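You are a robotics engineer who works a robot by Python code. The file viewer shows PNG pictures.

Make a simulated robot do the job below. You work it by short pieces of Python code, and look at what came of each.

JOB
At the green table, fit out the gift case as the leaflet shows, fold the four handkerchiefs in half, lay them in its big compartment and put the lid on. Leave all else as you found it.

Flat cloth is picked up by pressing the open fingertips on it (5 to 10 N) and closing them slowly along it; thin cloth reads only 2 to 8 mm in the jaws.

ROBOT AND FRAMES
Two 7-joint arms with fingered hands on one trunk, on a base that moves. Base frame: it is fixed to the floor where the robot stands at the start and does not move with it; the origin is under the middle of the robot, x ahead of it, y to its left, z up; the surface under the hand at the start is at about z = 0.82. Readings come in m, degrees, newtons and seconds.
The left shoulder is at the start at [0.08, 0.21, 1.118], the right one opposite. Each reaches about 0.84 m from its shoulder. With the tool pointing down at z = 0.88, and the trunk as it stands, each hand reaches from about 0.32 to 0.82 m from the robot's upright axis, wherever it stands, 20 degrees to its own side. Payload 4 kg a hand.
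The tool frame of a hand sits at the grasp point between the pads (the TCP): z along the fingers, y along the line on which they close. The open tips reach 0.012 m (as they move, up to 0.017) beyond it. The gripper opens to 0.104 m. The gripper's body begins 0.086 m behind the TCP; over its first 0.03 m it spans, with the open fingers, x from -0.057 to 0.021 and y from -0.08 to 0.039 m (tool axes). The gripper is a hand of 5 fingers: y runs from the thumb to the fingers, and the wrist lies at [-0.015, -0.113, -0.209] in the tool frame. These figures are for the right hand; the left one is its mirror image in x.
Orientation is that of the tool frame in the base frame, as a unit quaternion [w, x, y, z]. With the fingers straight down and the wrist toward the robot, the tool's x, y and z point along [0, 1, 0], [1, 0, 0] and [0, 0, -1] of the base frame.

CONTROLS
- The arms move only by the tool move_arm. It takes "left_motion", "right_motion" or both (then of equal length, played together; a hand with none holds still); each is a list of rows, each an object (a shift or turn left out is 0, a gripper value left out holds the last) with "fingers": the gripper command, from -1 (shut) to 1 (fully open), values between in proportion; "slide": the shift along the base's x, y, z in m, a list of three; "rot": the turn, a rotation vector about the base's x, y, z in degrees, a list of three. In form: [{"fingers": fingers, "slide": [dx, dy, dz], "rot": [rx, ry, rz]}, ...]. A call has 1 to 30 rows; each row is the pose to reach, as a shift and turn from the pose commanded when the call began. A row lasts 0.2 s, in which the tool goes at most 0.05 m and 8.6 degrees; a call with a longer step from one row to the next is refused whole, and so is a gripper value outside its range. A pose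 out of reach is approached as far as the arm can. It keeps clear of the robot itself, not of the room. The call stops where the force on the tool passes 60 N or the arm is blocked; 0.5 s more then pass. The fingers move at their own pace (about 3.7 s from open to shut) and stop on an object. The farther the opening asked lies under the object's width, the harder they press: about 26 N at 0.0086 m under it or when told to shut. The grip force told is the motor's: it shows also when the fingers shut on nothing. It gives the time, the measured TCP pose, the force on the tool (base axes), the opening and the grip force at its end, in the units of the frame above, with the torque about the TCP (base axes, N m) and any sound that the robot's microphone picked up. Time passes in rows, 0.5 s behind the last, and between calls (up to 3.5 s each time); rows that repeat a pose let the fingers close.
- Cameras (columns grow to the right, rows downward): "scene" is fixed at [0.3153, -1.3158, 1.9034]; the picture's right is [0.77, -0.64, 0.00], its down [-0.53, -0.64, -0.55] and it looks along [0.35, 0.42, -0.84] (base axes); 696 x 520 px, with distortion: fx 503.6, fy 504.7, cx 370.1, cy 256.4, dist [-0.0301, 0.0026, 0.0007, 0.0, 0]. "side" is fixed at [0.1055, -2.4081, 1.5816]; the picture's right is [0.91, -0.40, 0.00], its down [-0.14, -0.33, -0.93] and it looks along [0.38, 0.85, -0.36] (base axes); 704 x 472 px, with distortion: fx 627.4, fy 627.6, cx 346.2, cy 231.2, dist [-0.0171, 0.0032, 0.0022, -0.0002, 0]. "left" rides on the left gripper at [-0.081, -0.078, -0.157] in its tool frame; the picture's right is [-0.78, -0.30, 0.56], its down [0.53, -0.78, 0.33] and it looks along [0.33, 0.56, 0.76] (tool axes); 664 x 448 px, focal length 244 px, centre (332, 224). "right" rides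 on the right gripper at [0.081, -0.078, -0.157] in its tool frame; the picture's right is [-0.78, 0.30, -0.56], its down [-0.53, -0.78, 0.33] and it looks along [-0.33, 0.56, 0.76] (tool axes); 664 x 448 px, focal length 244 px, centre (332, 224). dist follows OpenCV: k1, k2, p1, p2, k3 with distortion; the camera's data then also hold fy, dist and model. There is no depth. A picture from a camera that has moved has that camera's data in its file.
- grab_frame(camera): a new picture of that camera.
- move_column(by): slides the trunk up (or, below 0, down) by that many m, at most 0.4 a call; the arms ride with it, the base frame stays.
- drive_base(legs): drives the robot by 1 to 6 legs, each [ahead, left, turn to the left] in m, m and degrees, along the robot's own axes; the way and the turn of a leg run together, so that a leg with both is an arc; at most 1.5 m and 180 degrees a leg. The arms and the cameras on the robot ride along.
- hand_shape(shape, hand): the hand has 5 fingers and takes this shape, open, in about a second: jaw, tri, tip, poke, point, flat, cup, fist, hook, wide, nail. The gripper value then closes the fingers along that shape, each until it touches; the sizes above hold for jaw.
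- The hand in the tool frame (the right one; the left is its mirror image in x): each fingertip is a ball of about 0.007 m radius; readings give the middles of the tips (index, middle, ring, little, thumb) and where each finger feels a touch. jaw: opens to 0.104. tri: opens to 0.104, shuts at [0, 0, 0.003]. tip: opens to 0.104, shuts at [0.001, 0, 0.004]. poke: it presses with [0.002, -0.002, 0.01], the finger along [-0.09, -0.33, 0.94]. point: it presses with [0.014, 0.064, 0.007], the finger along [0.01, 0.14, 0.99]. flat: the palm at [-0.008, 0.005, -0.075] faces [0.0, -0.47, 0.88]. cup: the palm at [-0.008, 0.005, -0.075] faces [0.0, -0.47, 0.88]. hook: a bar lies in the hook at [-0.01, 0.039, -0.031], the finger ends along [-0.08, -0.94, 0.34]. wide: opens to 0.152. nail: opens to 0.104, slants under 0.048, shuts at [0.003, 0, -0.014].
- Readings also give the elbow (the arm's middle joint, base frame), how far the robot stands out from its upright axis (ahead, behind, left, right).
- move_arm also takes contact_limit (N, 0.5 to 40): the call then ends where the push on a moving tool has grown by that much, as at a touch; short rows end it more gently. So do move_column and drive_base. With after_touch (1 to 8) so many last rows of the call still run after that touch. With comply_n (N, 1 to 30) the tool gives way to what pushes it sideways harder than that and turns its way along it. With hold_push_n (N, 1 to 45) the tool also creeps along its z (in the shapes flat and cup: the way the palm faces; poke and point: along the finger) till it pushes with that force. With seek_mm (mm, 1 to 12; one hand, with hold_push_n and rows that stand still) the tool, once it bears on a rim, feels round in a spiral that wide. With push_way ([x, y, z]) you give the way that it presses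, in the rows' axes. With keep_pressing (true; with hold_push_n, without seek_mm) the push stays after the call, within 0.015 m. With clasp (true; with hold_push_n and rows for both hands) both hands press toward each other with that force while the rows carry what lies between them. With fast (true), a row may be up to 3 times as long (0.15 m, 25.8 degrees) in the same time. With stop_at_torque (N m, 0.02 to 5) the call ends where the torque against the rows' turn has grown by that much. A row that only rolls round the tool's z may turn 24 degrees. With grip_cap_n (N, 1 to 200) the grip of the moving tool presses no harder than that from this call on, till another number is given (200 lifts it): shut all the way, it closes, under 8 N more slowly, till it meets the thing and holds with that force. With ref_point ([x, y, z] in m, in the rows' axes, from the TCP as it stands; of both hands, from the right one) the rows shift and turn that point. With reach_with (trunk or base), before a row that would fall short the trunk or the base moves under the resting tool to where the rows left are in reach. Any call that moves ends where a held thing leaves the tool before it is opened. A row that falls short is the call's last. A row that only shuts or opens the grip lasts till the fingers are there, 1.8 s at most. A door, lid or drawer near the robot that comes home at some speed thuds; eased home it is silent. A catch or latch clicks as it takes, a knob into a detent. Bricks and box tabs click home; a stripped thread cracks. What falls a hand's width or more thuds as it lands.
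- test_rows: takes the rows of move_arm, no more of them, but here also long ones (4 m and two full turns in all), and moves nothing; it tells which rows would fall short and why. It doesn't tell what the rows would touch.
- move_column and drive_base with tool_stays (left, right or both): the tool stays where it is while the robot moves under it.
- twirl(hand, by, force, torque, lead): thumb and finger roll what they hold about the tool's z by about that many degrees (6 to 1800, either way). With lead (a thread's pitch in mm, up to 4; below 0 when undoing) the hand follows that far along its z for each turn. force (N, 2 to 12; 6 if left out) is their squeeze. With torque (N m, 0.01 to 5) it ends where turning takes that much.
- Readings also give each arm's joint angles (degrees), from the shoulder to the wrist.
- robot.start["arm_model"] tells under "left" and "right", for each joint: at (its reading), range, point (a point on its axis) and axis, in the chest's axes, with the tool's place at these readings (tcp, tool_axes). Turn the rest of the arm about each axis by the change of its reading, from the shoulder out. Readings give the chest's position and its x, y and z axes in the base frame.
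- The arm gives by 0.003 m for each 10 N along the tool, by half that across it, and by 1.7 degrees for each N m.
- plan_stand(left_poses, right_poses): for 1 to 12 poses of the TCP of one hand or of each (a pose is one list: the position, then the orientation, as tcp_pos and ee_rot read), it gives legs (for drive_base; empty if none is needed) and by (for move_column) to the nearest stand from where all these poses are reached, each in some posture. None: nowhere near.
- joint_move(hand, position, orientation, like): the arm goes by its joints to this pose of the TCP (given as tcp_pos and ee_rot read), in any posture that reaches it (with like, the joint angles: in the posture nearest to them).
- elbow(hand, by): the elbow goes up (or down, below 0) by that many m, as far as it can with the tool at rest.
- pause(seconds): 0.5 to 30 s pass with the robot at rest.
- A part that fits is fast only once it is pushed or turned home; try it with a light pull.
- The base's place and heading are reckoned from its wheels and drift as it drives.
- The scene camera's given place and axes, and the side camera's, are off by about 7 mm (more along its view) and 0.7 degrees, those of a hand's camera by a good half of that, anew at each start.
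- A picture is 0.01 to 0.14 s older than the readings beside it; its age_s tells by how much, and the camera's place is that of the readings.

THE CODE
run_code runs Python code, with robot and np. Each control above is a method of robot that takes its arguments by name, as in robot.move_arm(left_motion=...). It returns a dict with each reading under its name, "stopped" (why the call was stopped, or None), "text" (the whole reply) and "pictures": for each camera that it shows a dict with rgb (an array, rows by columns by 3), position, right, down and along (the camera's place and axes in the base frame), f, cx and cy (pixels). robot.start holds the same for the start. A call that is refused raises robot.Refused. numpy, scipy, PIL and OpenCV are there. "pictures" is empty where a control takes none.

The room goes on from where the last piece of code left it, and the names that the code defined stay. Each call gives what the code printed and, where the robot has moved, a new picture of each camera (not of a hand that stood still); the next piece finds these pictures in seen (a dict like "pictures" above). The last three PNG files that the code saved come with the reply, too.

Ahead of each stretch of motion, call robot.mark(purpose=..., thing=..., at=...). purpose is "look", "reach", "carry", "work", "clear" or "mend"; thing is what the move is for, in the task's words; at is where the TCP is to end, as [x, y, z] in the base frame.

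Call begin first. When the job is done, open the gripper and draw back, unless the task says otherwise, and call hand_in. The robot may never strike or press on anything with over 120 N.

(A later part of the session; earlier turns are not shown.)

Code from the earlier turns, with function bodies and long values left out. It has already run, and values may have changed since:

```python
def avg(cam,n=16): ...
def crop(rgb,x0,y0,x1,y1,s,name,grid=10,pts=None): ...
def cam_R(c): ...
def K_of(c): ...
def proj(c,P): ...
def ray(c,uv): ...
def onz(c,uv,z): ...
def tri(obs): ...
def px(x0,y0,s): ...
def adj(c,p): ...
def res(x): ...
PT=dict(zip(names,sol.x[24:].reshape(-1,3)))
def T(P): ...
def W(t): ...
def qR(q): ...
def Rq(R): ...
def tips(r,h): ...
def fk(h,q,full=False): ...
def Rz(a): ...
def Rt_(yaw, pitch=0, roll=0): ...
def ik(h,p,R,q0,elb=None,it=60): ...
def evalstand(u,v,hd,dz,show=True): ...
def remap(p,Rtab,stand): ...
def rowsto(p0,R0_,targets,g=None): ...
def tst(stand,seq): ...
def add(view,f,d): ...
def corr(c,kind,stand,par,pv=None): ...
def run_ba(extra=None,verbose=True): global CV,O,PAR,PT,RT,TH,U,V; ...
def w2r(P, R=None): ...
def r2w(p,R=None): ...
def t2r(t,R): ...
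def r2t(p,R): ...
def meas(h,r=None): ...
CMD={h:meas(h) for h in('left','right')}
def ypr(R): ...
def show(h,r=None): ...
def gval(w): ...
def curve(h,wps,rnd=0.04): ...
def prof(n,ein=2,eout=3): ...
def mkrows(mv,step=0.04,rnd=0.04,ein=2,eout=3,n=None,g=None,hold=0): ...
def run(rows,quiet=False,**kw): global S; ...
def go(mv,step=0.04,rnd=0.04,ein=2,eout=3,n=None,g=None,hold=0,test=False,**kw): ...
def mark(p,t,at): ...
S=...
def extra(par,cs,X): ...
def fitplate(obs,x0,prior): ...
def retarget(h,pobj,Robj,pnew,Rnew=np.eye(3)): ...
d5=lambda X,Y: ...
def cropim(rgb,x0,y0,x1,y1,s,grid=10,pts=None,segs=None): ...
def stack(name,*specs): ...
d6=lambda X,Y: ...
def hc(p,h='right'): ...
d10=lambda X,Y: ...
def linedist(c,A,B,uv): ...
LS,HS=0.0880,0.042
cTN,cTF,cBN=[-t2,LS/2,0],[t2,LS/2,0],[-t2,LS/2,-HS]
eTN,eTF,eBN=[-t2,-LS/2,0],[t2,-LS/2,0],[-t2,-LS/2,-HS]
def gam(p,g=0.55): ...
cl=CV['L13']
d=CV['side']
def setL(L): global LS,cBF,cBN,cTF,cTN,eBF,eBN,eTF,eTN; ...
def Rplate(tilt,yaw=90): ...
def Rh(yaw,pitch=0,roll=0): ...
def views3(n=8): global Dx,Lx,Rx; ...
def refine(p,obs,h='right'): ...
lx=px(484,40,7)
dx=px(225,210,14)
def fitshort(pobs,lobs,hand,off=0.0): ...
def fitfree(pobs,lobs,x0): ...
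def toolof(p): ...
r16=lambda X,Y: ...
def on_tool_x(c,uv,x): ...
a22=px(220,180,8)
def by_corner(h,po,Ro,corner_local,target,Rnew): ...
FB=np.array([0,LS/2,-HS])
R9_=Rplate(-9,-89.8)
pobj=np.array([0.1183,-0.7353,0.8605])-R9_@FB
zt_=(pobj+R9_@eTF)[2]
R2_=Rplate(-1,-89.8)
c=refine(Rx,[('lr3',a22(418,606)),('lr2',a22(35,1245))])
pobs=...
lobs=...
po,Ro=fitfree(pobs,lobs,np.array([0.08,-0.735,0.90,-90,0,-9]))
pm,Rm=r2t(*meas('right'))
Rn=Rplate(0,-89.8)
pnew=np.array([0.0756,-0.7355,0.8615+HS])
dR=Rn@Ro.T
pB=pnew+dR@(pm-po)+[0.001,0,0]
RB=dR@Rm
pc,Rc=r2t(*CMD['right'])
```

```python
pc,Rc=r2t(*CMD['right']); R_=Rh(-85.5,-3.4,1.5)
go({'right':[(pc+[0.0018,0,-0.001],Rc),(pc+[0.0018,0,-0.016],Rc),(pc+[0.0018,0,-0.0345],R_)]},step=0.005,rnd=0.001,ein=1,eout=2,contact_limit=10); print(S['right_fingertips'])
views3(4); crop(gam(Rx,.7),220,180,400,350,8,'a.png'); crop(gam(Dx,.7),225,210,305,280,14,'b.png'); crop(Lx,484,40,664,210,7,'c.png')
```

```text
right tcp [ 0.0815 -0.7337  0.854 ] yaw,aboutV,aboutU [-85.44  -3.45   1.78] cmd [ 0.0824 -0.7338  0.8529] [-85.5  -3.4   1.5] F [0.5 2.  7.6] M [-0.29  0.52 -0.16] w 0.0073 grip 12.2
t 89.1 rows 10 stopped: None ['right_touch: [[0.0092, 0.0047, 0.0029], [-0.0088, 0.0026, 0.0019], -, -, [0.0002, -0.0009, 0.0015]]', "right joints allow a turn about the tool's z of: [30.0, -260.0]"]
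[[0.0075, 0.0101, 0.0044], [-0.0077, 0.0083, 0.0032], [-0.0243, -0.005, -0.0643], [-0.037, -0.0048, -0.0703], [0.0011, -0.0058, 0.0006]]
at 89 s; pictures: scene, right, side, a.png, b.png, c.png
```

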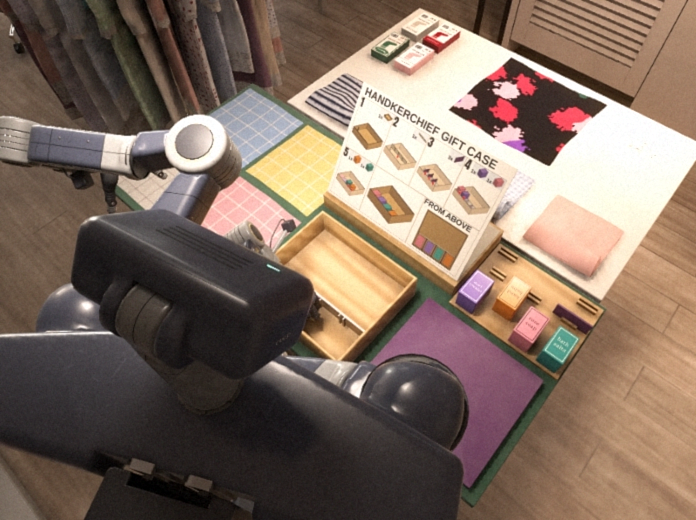

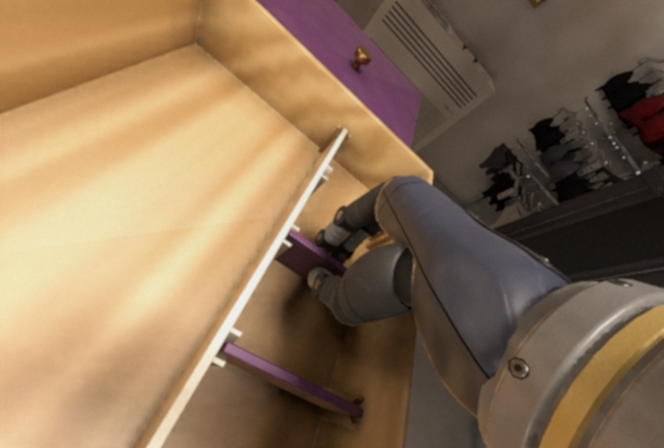

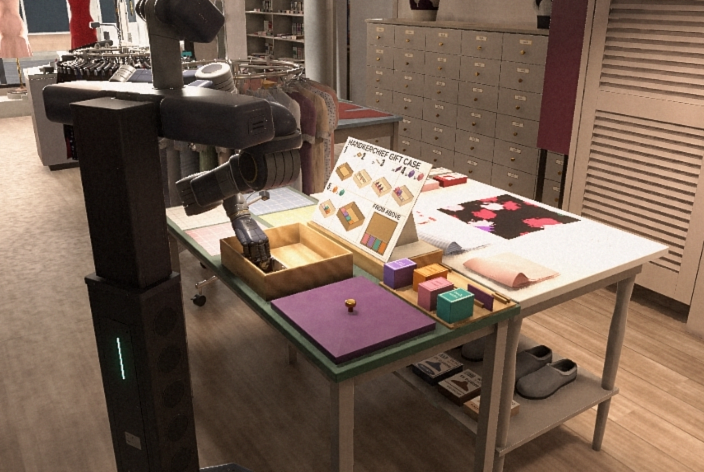

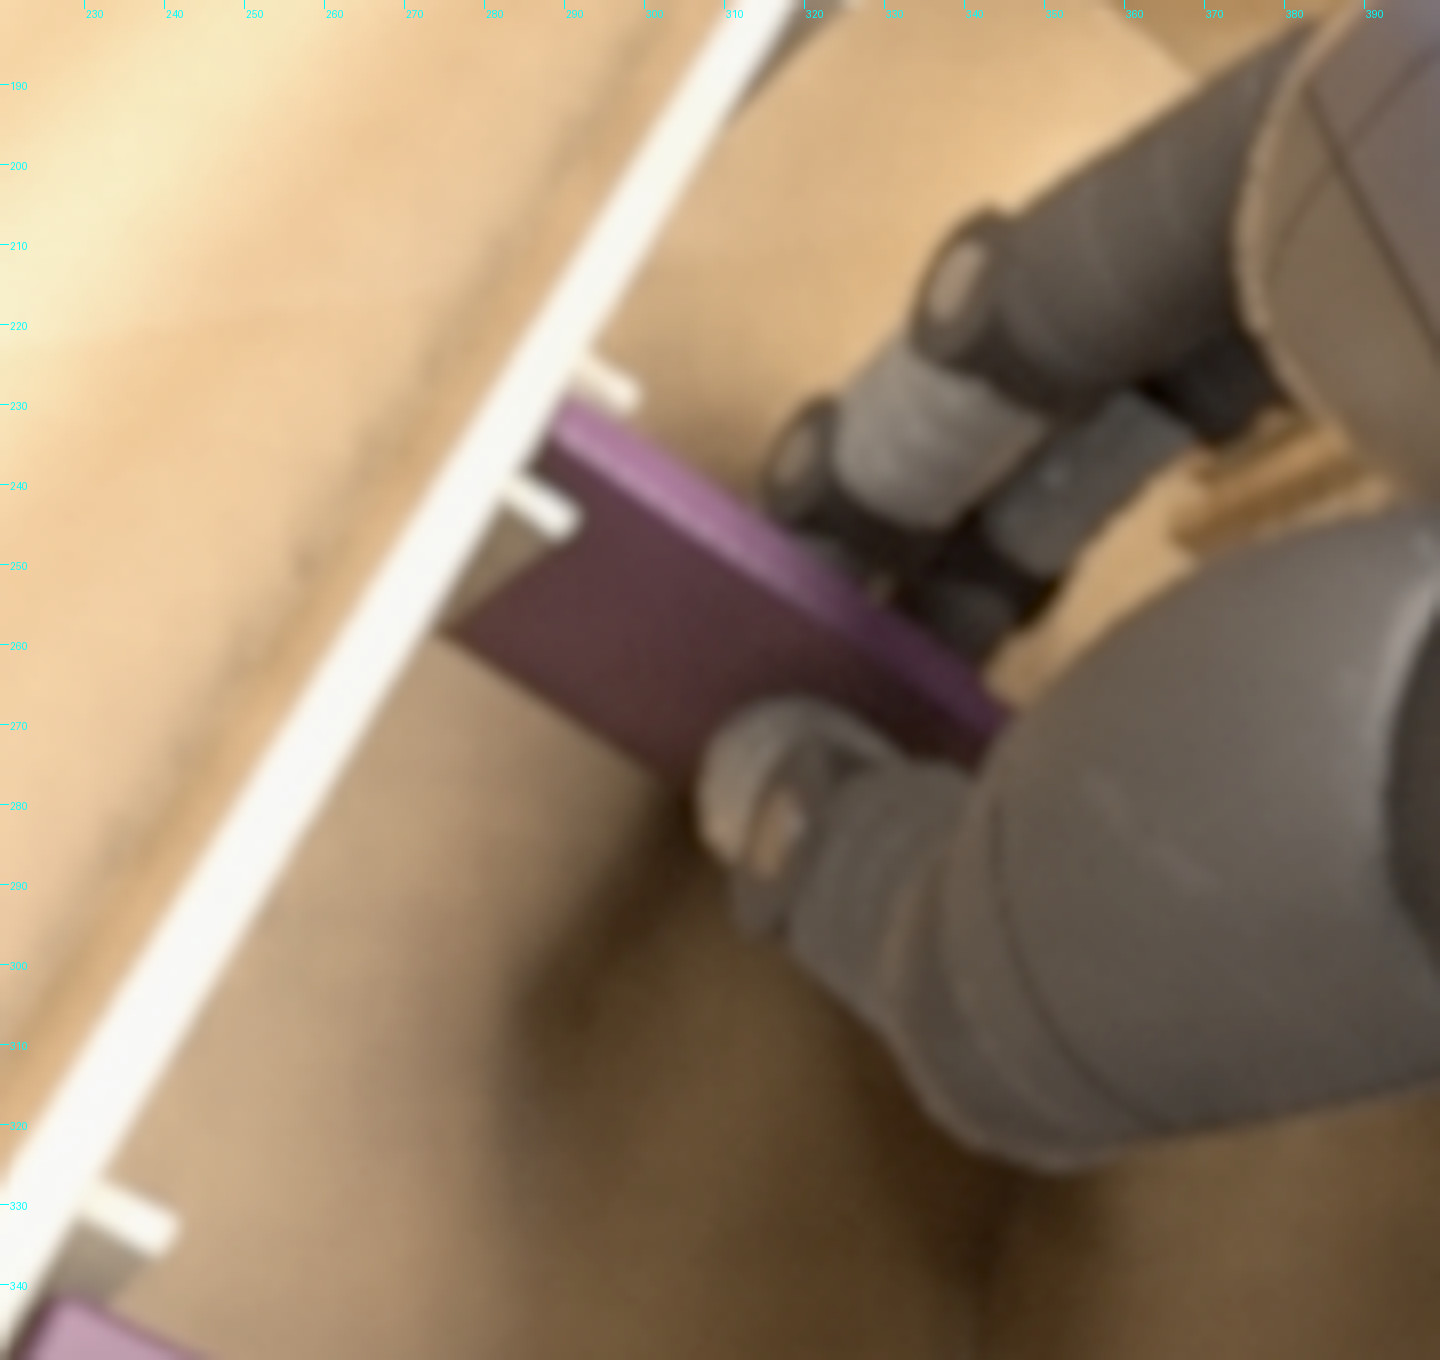

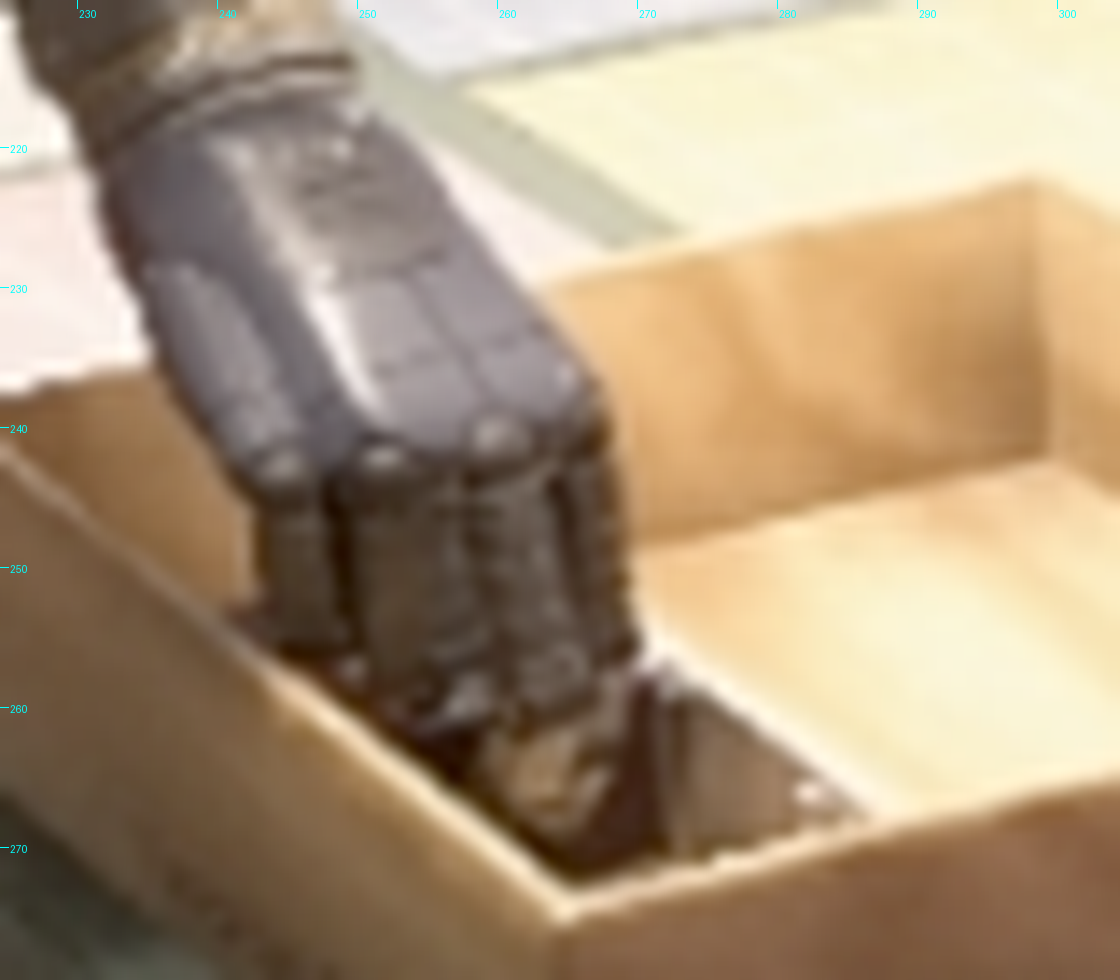

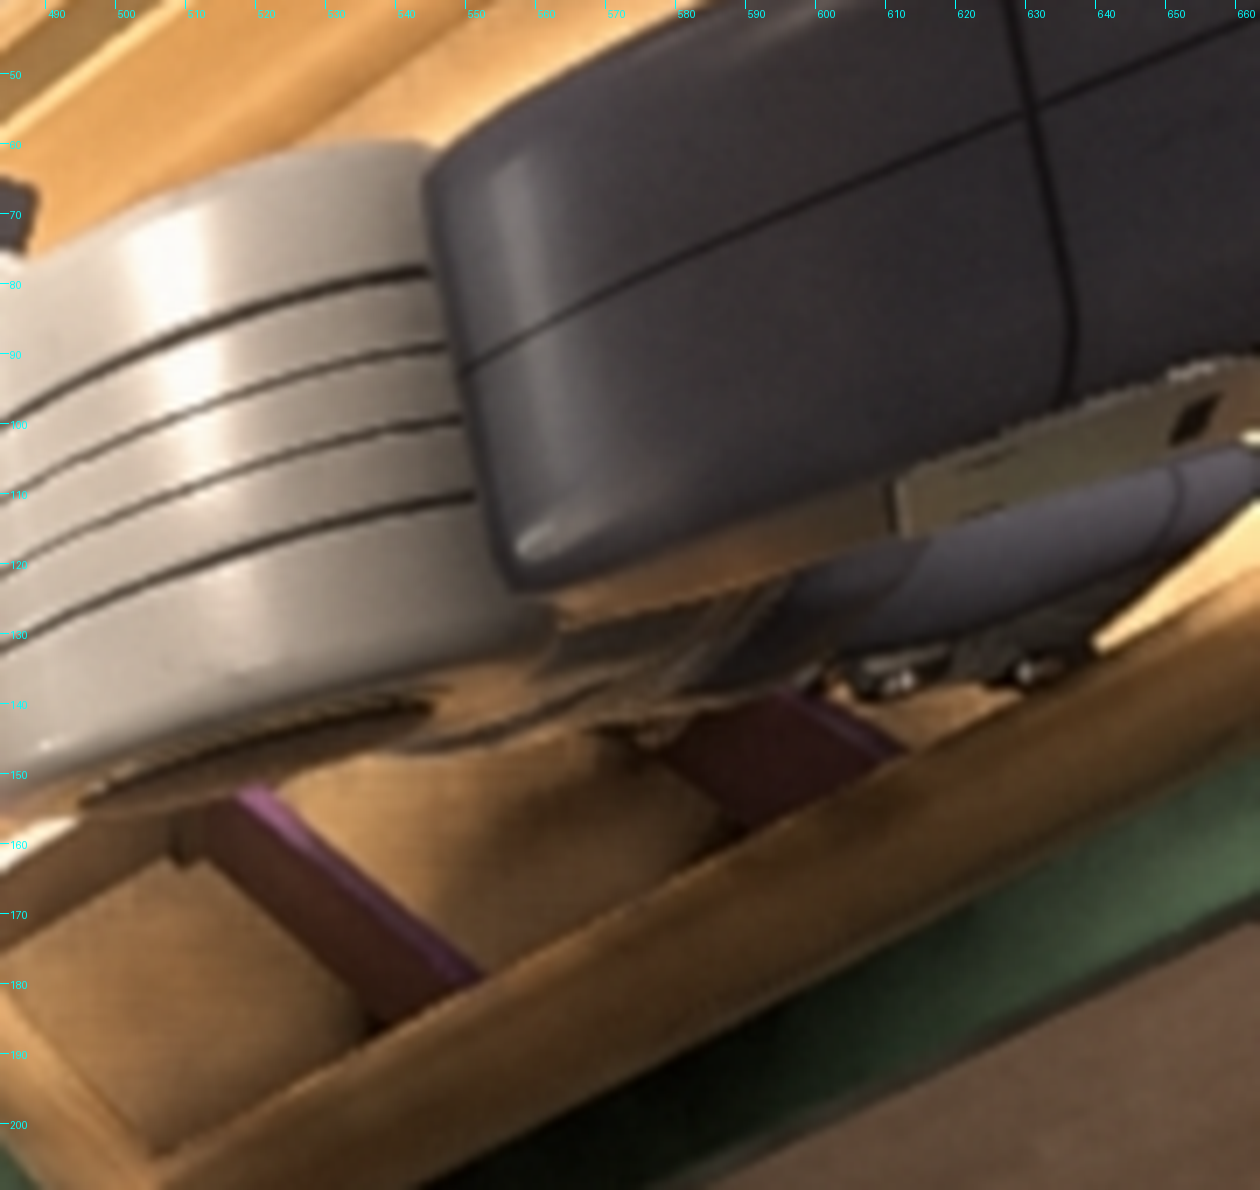

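```python
pc,Rc=r2t(*CMD['right'])
mark('clear','second short divider',pc+[0,0,0.09])
run({'right_motion':[{'fingers':gval(0.02),'slide':[0,0,0.001]},{'slide':[0,0,0.002]}]})
pc,Rc=r2t(*CMD['right']); RG=Rh(0,-3,14); gp=np.array([0.4688,-1.2135,0.8555])
mv={'right':[(pc+[0.002,0,0.085],Rc),((0.17,-0.90,0.96),Rh(-35,-3,5)),((0.33,-1.12,0.96),Rh(-5,-3,12)),(gp+[0,0,0.075],RG),(gp,RG)]}
rows=mkrows(mv,step=0.044,rnd=[0.035,0.08,0.08,0.025],ein=2,eout=5,g=(3,gval(0.022))); tr=robot.test_rows(**rows)['text']; print(len(rows['right_motion']),tr)
if tr.startswith('every row'):
    mark('reach','third short divider',gp); run(rows); print(S['right_joint angles'],S['right_elbow'])
    R17,_=avg('right',4); crop(gam(R17,.7),200,170,420,380,6,'a.png')
    if not S['stopped'] and 'right_touch' not in S:
        run({'right_motion':[{'fingers':gval(0.012)},{'fingers':-1.0}]},grip_cap_n=12); print(S['right_fingertips'])
    Lx,_=avg('left',4); crop(Lx,450,20,664,230,6,'c.png')
```

```text
right tcp [ 0.0821 -0.7339  0.8543] yaw,aboutV,aboutU [-85.44  -3.34   1.79] cmd [ 0.0824 -0.7338  0.8549] [-85.5  -3.4   1.5] F [0.6 3.4 1.5] M [-0.54  0.4  -0.22] w 0.0163 grip 0.0
t 89.9 rows 2 stopped: None ["right joints allow a turn about the tool's z of: [30.0, -260.0]"]
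23 every row is in reach
right fingertips at the last pose, as now bent (base frame): [[1.004, -1.22, 0.854], [1.006, -1.236, 0.851], [0.991, -1.273, 0.911], [0.991, -1.286, 0.913], [0.981, -1.233, 0.853]]
right tcp [ 0.4682 -1.2135  0.8547] yaw,aboutV,aboutU [-0.16 -2.8  14.45] cmd [ 0.4688 -1.2135  0.8555] [-0. -3. 14.] F [-0.5  0.5 -0.5] M [-0.18 -0.29 -0.14] w 0.0234 grip 0.1
t 95.6 rows 23 stopped: None ["right joints allow a turn about the tool's z of: [120.0, -60.0]"]
[14.6, 47.6, 70.0, 65.2, -4.2, -70.4, -50.2] [0.648, -1.125, 1.051]
right tcp [ 0.4685 -1.2134  0.8546] yaw,aboutV,aboutU [-0.16 -2.8  14.45] cmd [ 0.4688 -1.2135  0.8555] [-0. -3. 14.] F [ 1.4  1.2 -0.5] M [-0.3  -0.2  -0.17] w 0.0022 grip 12.2
t 97.7 rows 2 stopped: None ['right_touch: [[0.0089, 0.0022, 0.004], [-0.0092, 0.0022, 0.0045], -, -, [0.0, -0.0038, 0.0024]]', "right joints allow a turn about the tool's z of: [120.0, -60.0]"]
[[0.009, 0.0067, 0.0039], [-0.0087, 0.0067, 0.0035], [-0.0236, -0.0067, -0.0613], [-0.0352, -0.0075, -0.0658], [-0.0002, -0.008, 0.0014]]
at 98 s; pictures: scene, right, side, a.png, c.png
```

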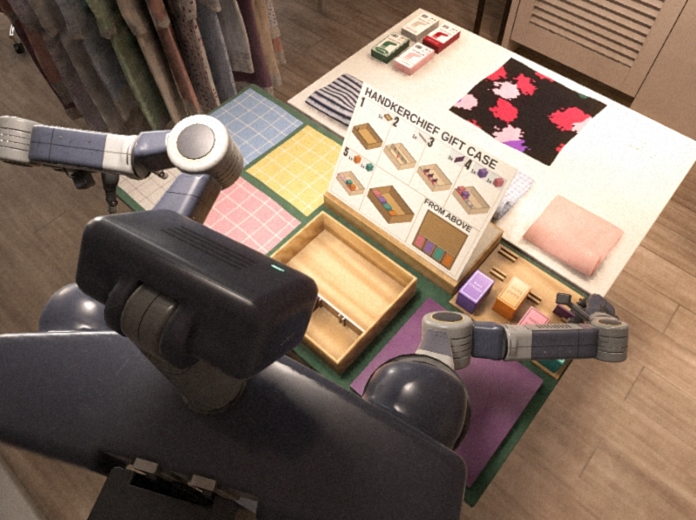

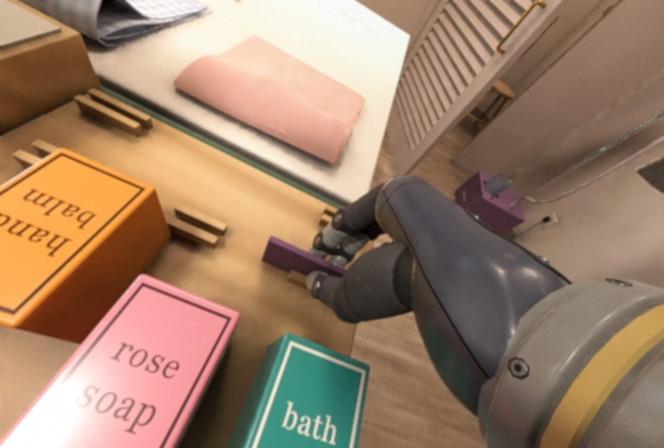

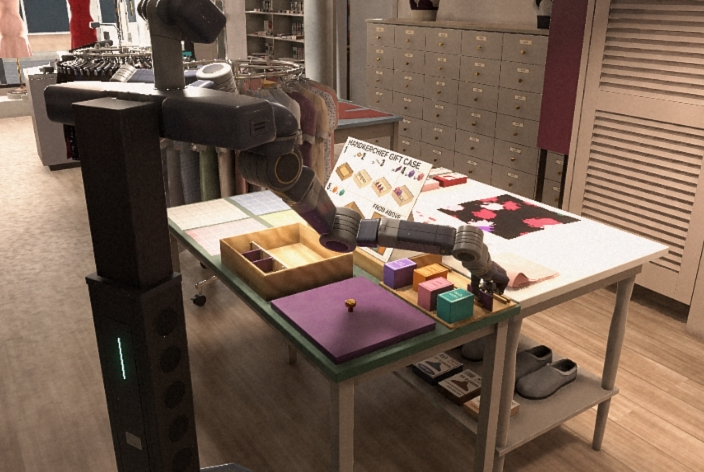

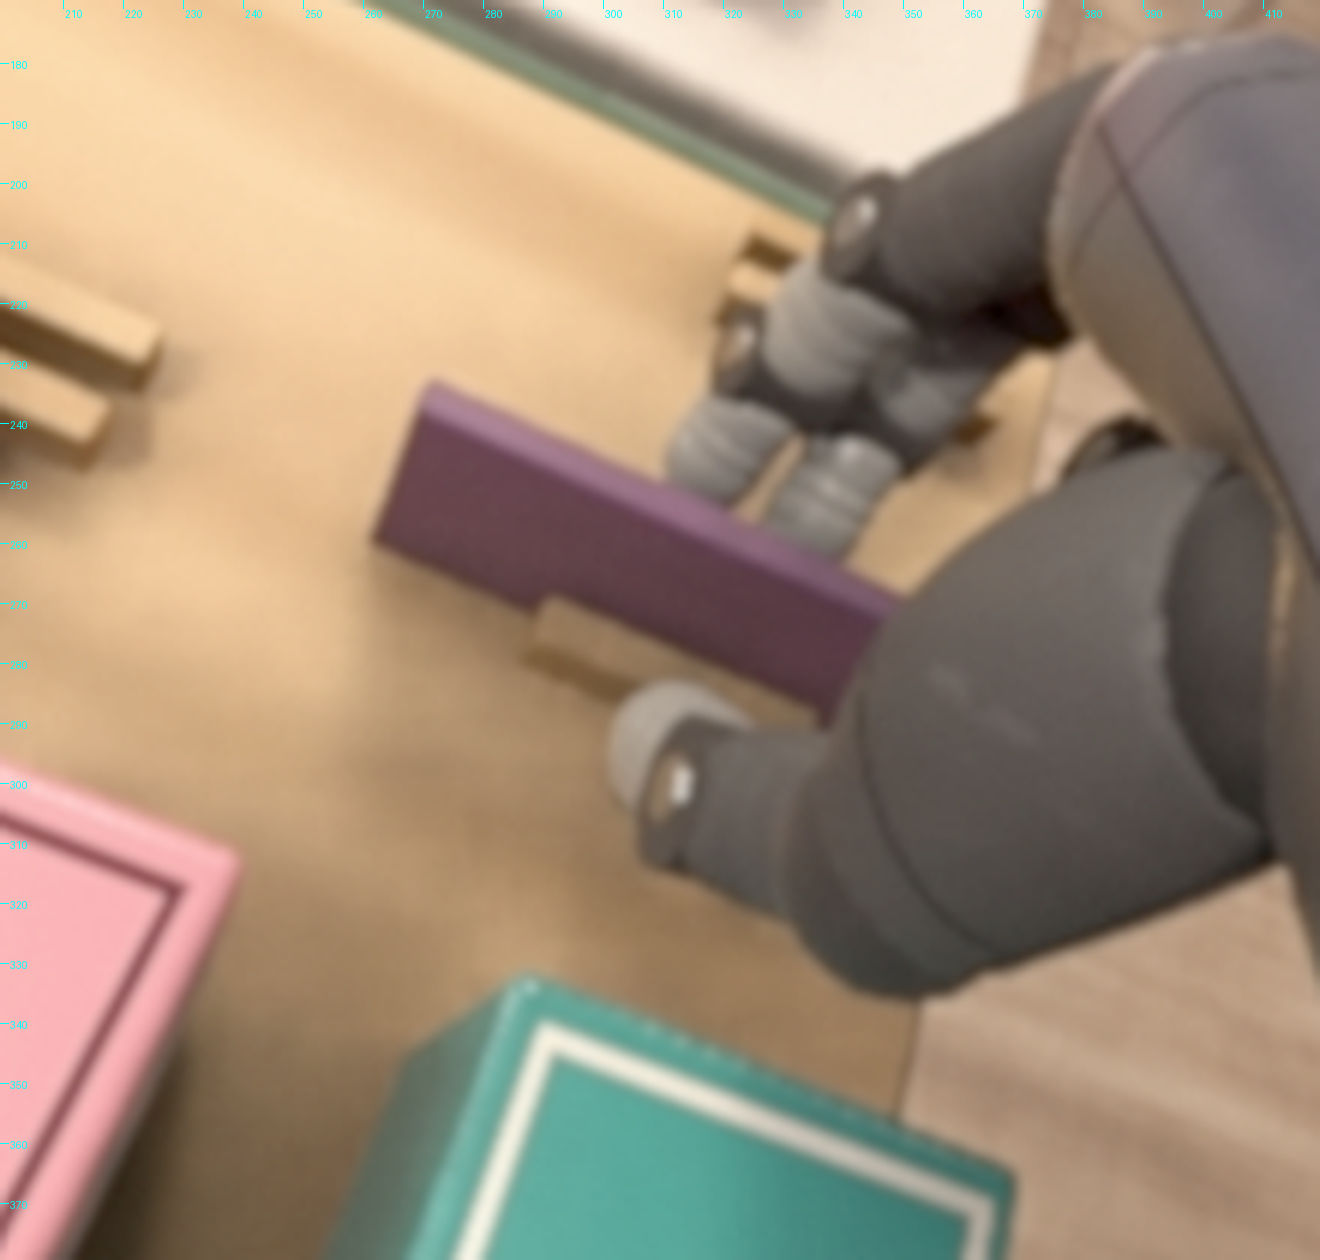

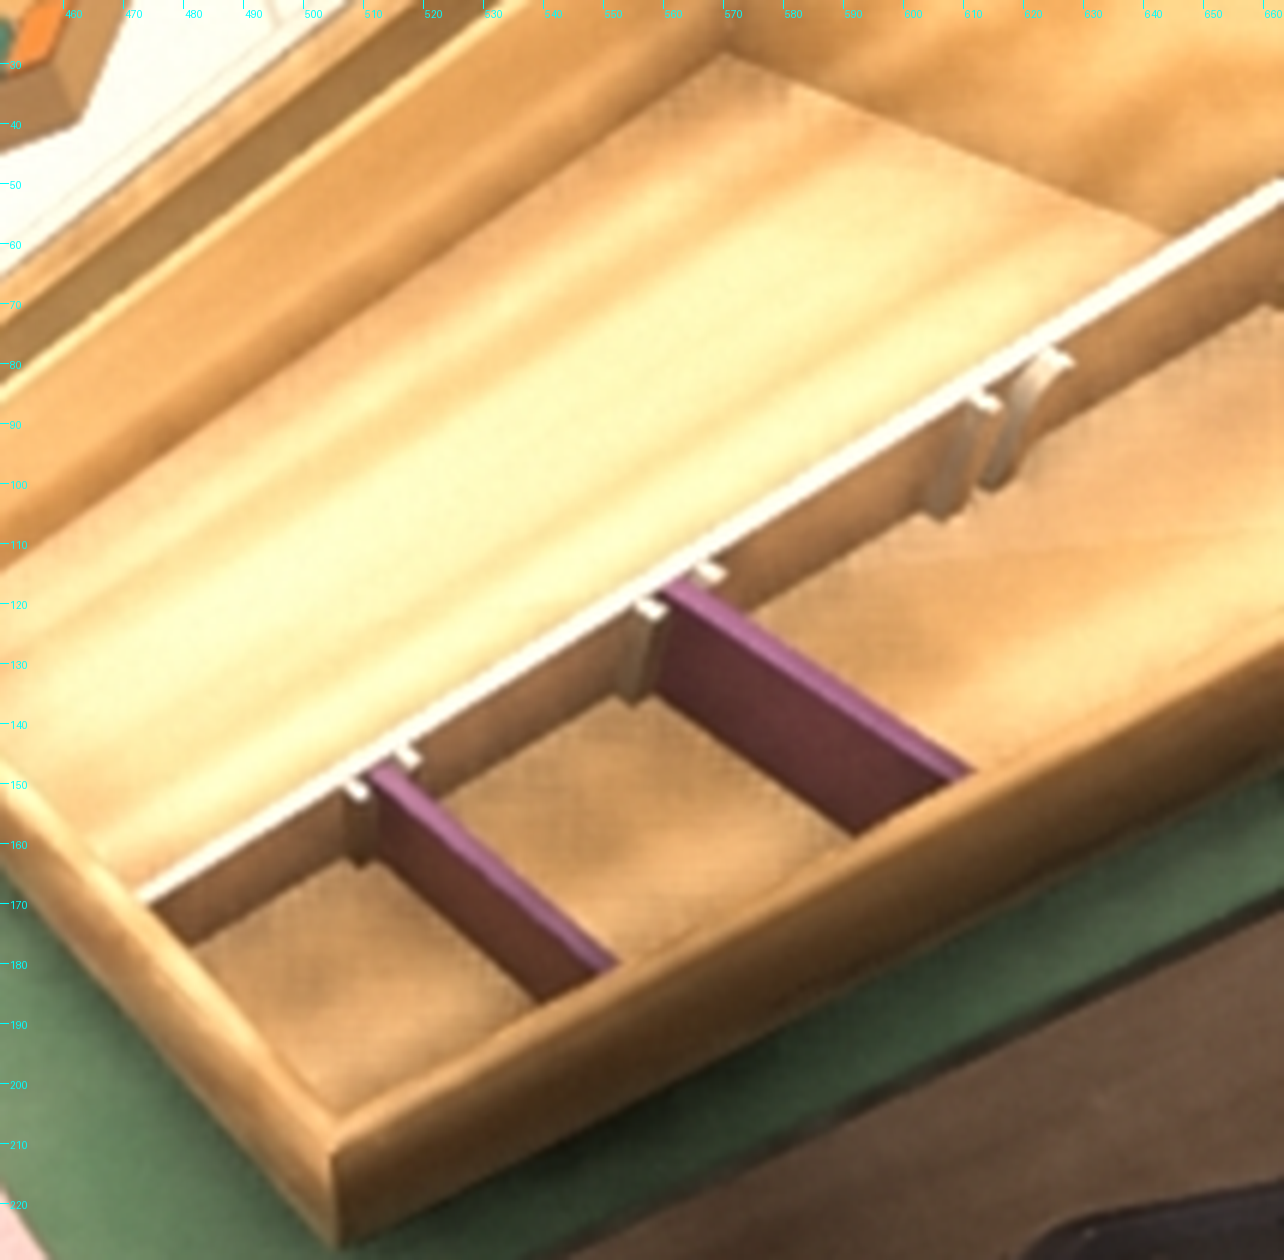

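```python
RP=Rh(90,-3,19); tg=np.array([0.0753+0.0007+0.006,-0.8098,0.909])
mv={'right':[(gp+[0,0,0.05],RG),(gp+[-0.01,0.005,0.10],RG),((0.27,-1.08,0.965),Rh(35,-3,15)),(tg+[0.005,-0.02,0.055],Rh(88,-3,18)),(tg,RP)]}
rows=mkrows(mv,step=0.04,rnd=[0.02,0.03,0.08,0.025],ein=3,eout=4); tr=robot.test_rows(**rows)['text']; print(len(rows['right_motion']),tr)
if tr.startswith('every row'):
    mark('carry','third short divider',tg); run(rows); print(S['right_fingertips'],S['right_joint angles'],S['right_elbow'])
    views3(); crop(gam(Rx,.7),220,180,400,350,8,'a.png'); crop(gam(Dx,.7),235,215,315,285,14,'b.png'); crop(Lx,544,20,664,150,9,'c.png')
```

```text
21 every row is in reach
right fingertips at the last pose, as now bent (base frame): [[0.534, -0.89, 0.908], [0.551, -0.887, 0.902], [0.589, -0.898, 0.958], [0.602, -0.897, 0.958], [0.545, -0.904, 0.906]]
right tcp [ 0.0811 -0.8095  0.9088] yaw,aboutV,aboutU [90.03 -2.66 19.54] cmd [ 0.082  -0.8098  0.909 ] [90. -3. 19.] F [ 2.   0.9 -4.6] M [-0.09  0.29 -0.09] w 0.0013 grip 11.8
t 103.0 rows 21 stopped: None ['right_touch: [[0.0078, 0.0004, 0.0031], [-0.0091, 0.0008, 0.0033], -, -, [0.0003, -0.0038, 0.0039]]', "right joints allow a turn about the tool's z of: [250.0, -170.0]"]
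[[0.008, 0.006, 0.0034], [-0.0088, 0.0057, 0.0043], [-0.0256, -0.0048, -0.0648], [-0.0369, -0.0065, -0.0701], [-0.0006, -0.0096, 0.0028]] [-35.5, 8.8, 25.5, 105.2, 38.9, -98.3, -36.4] [0.454, -1.192, 0.96]
at 103 s; pictures: scene, right, side, a.png, b.png, c.png
```

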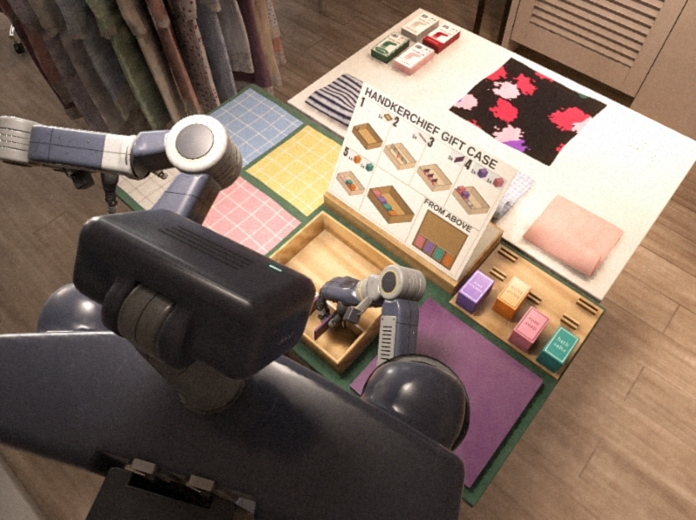

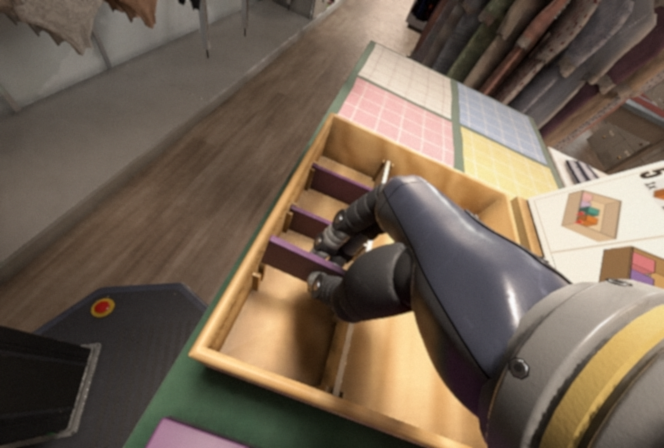

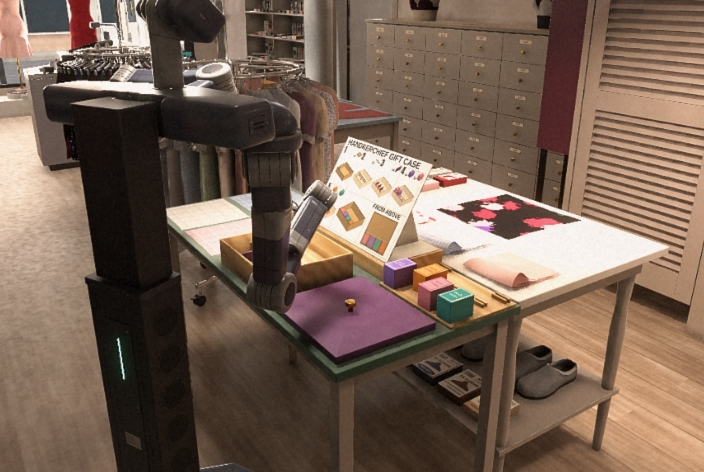

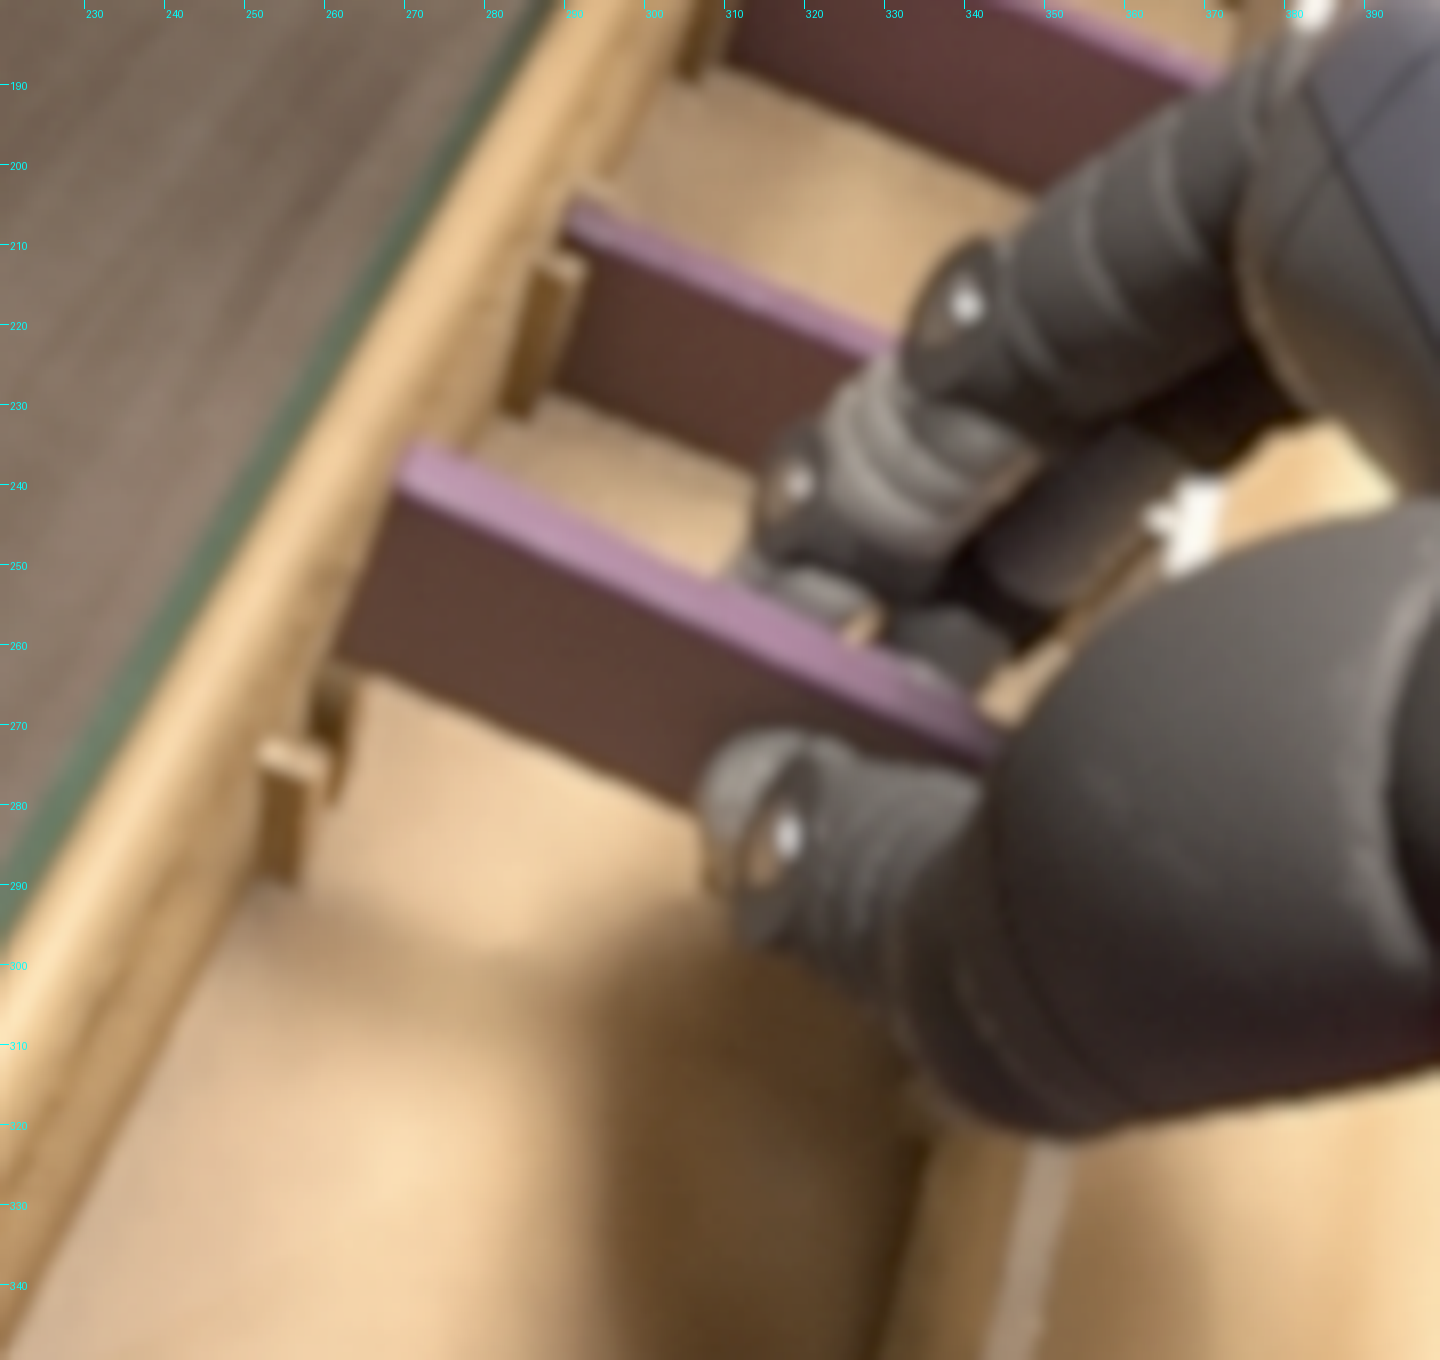

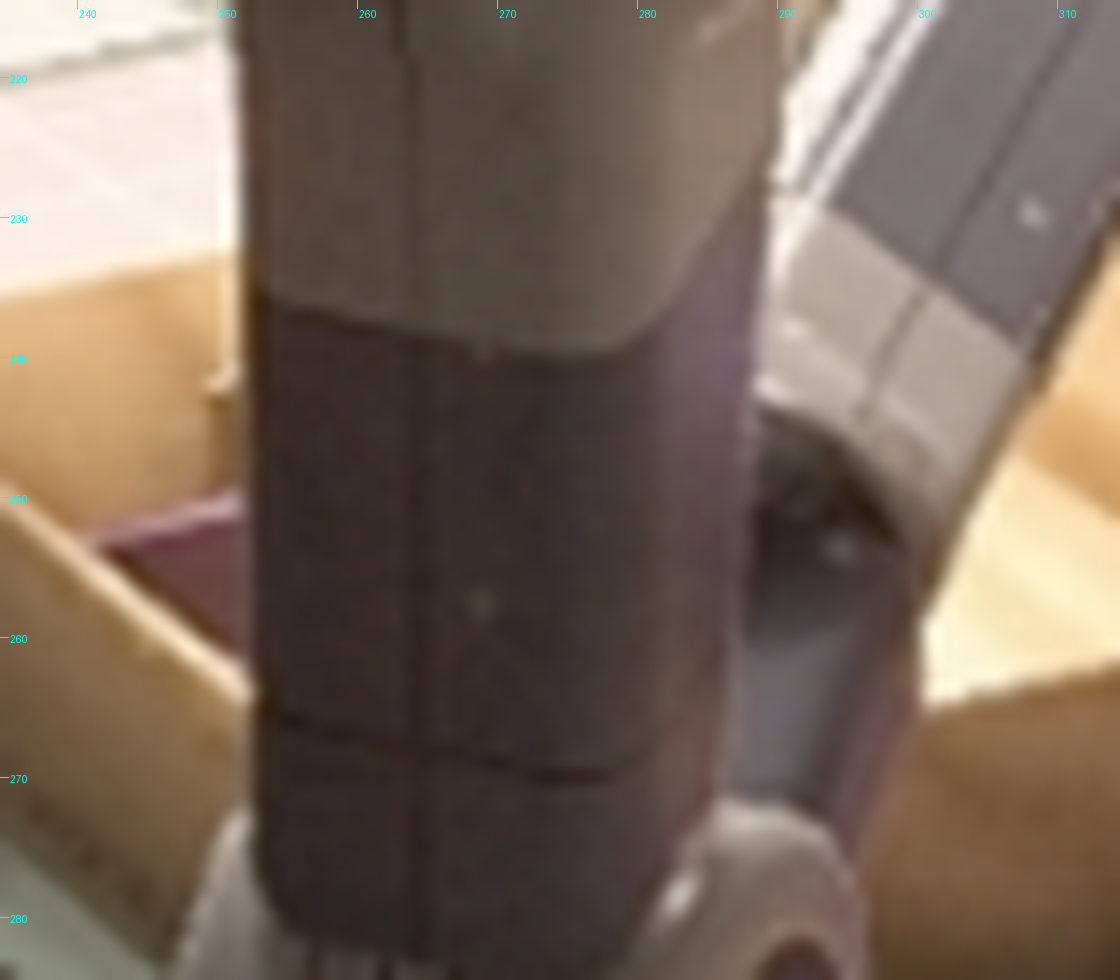

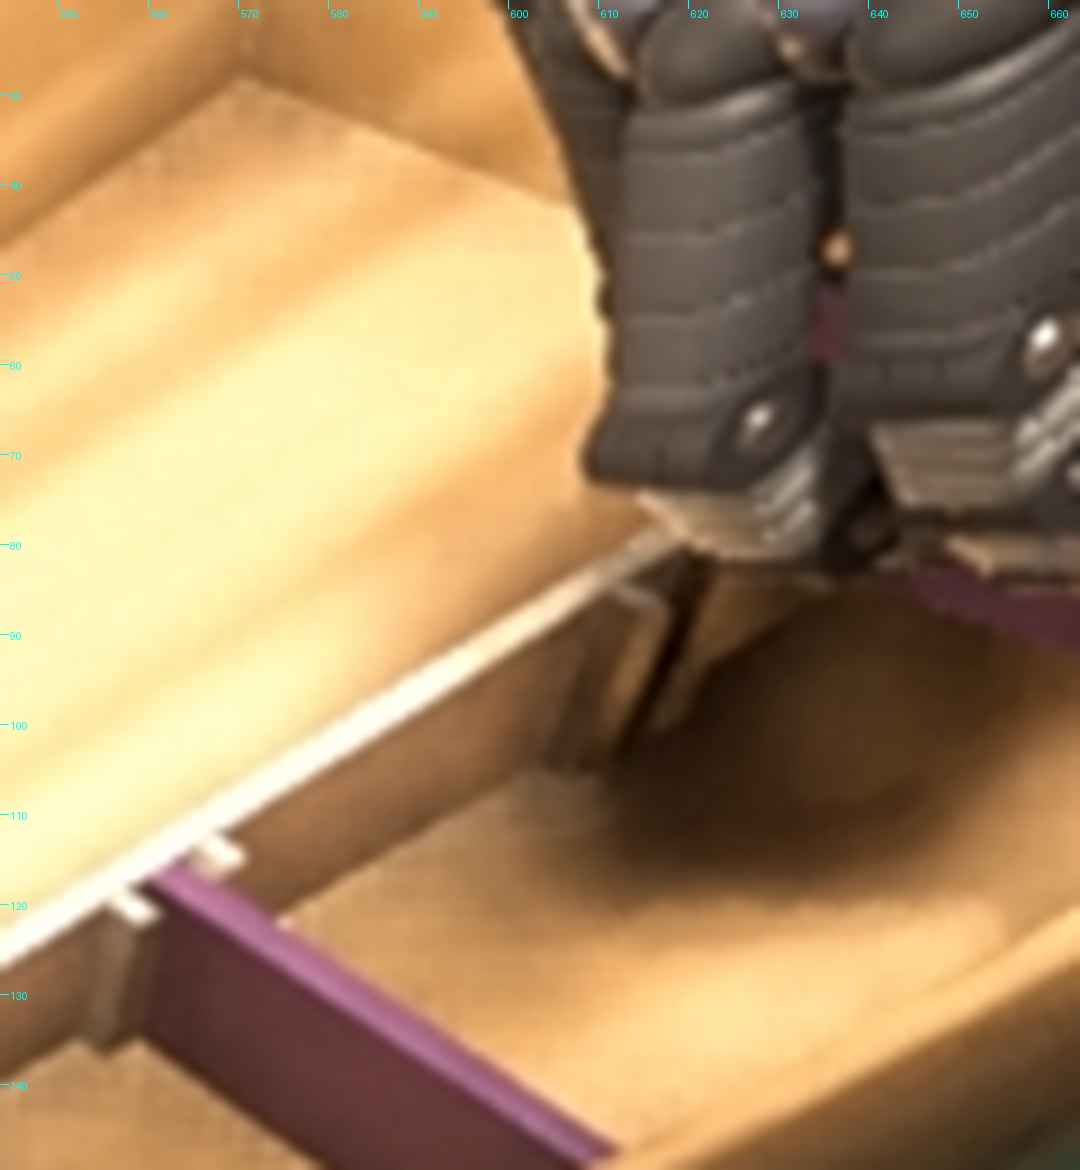

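```python
Sx,_=avg('scene',10); crop(gam(Sx,.7),295,285,375,375,14,'b.png'); crop(Rx,170,100,400,400,4,'a.png')
```

```text
at 103 s; pictures: b.png, a.png
```

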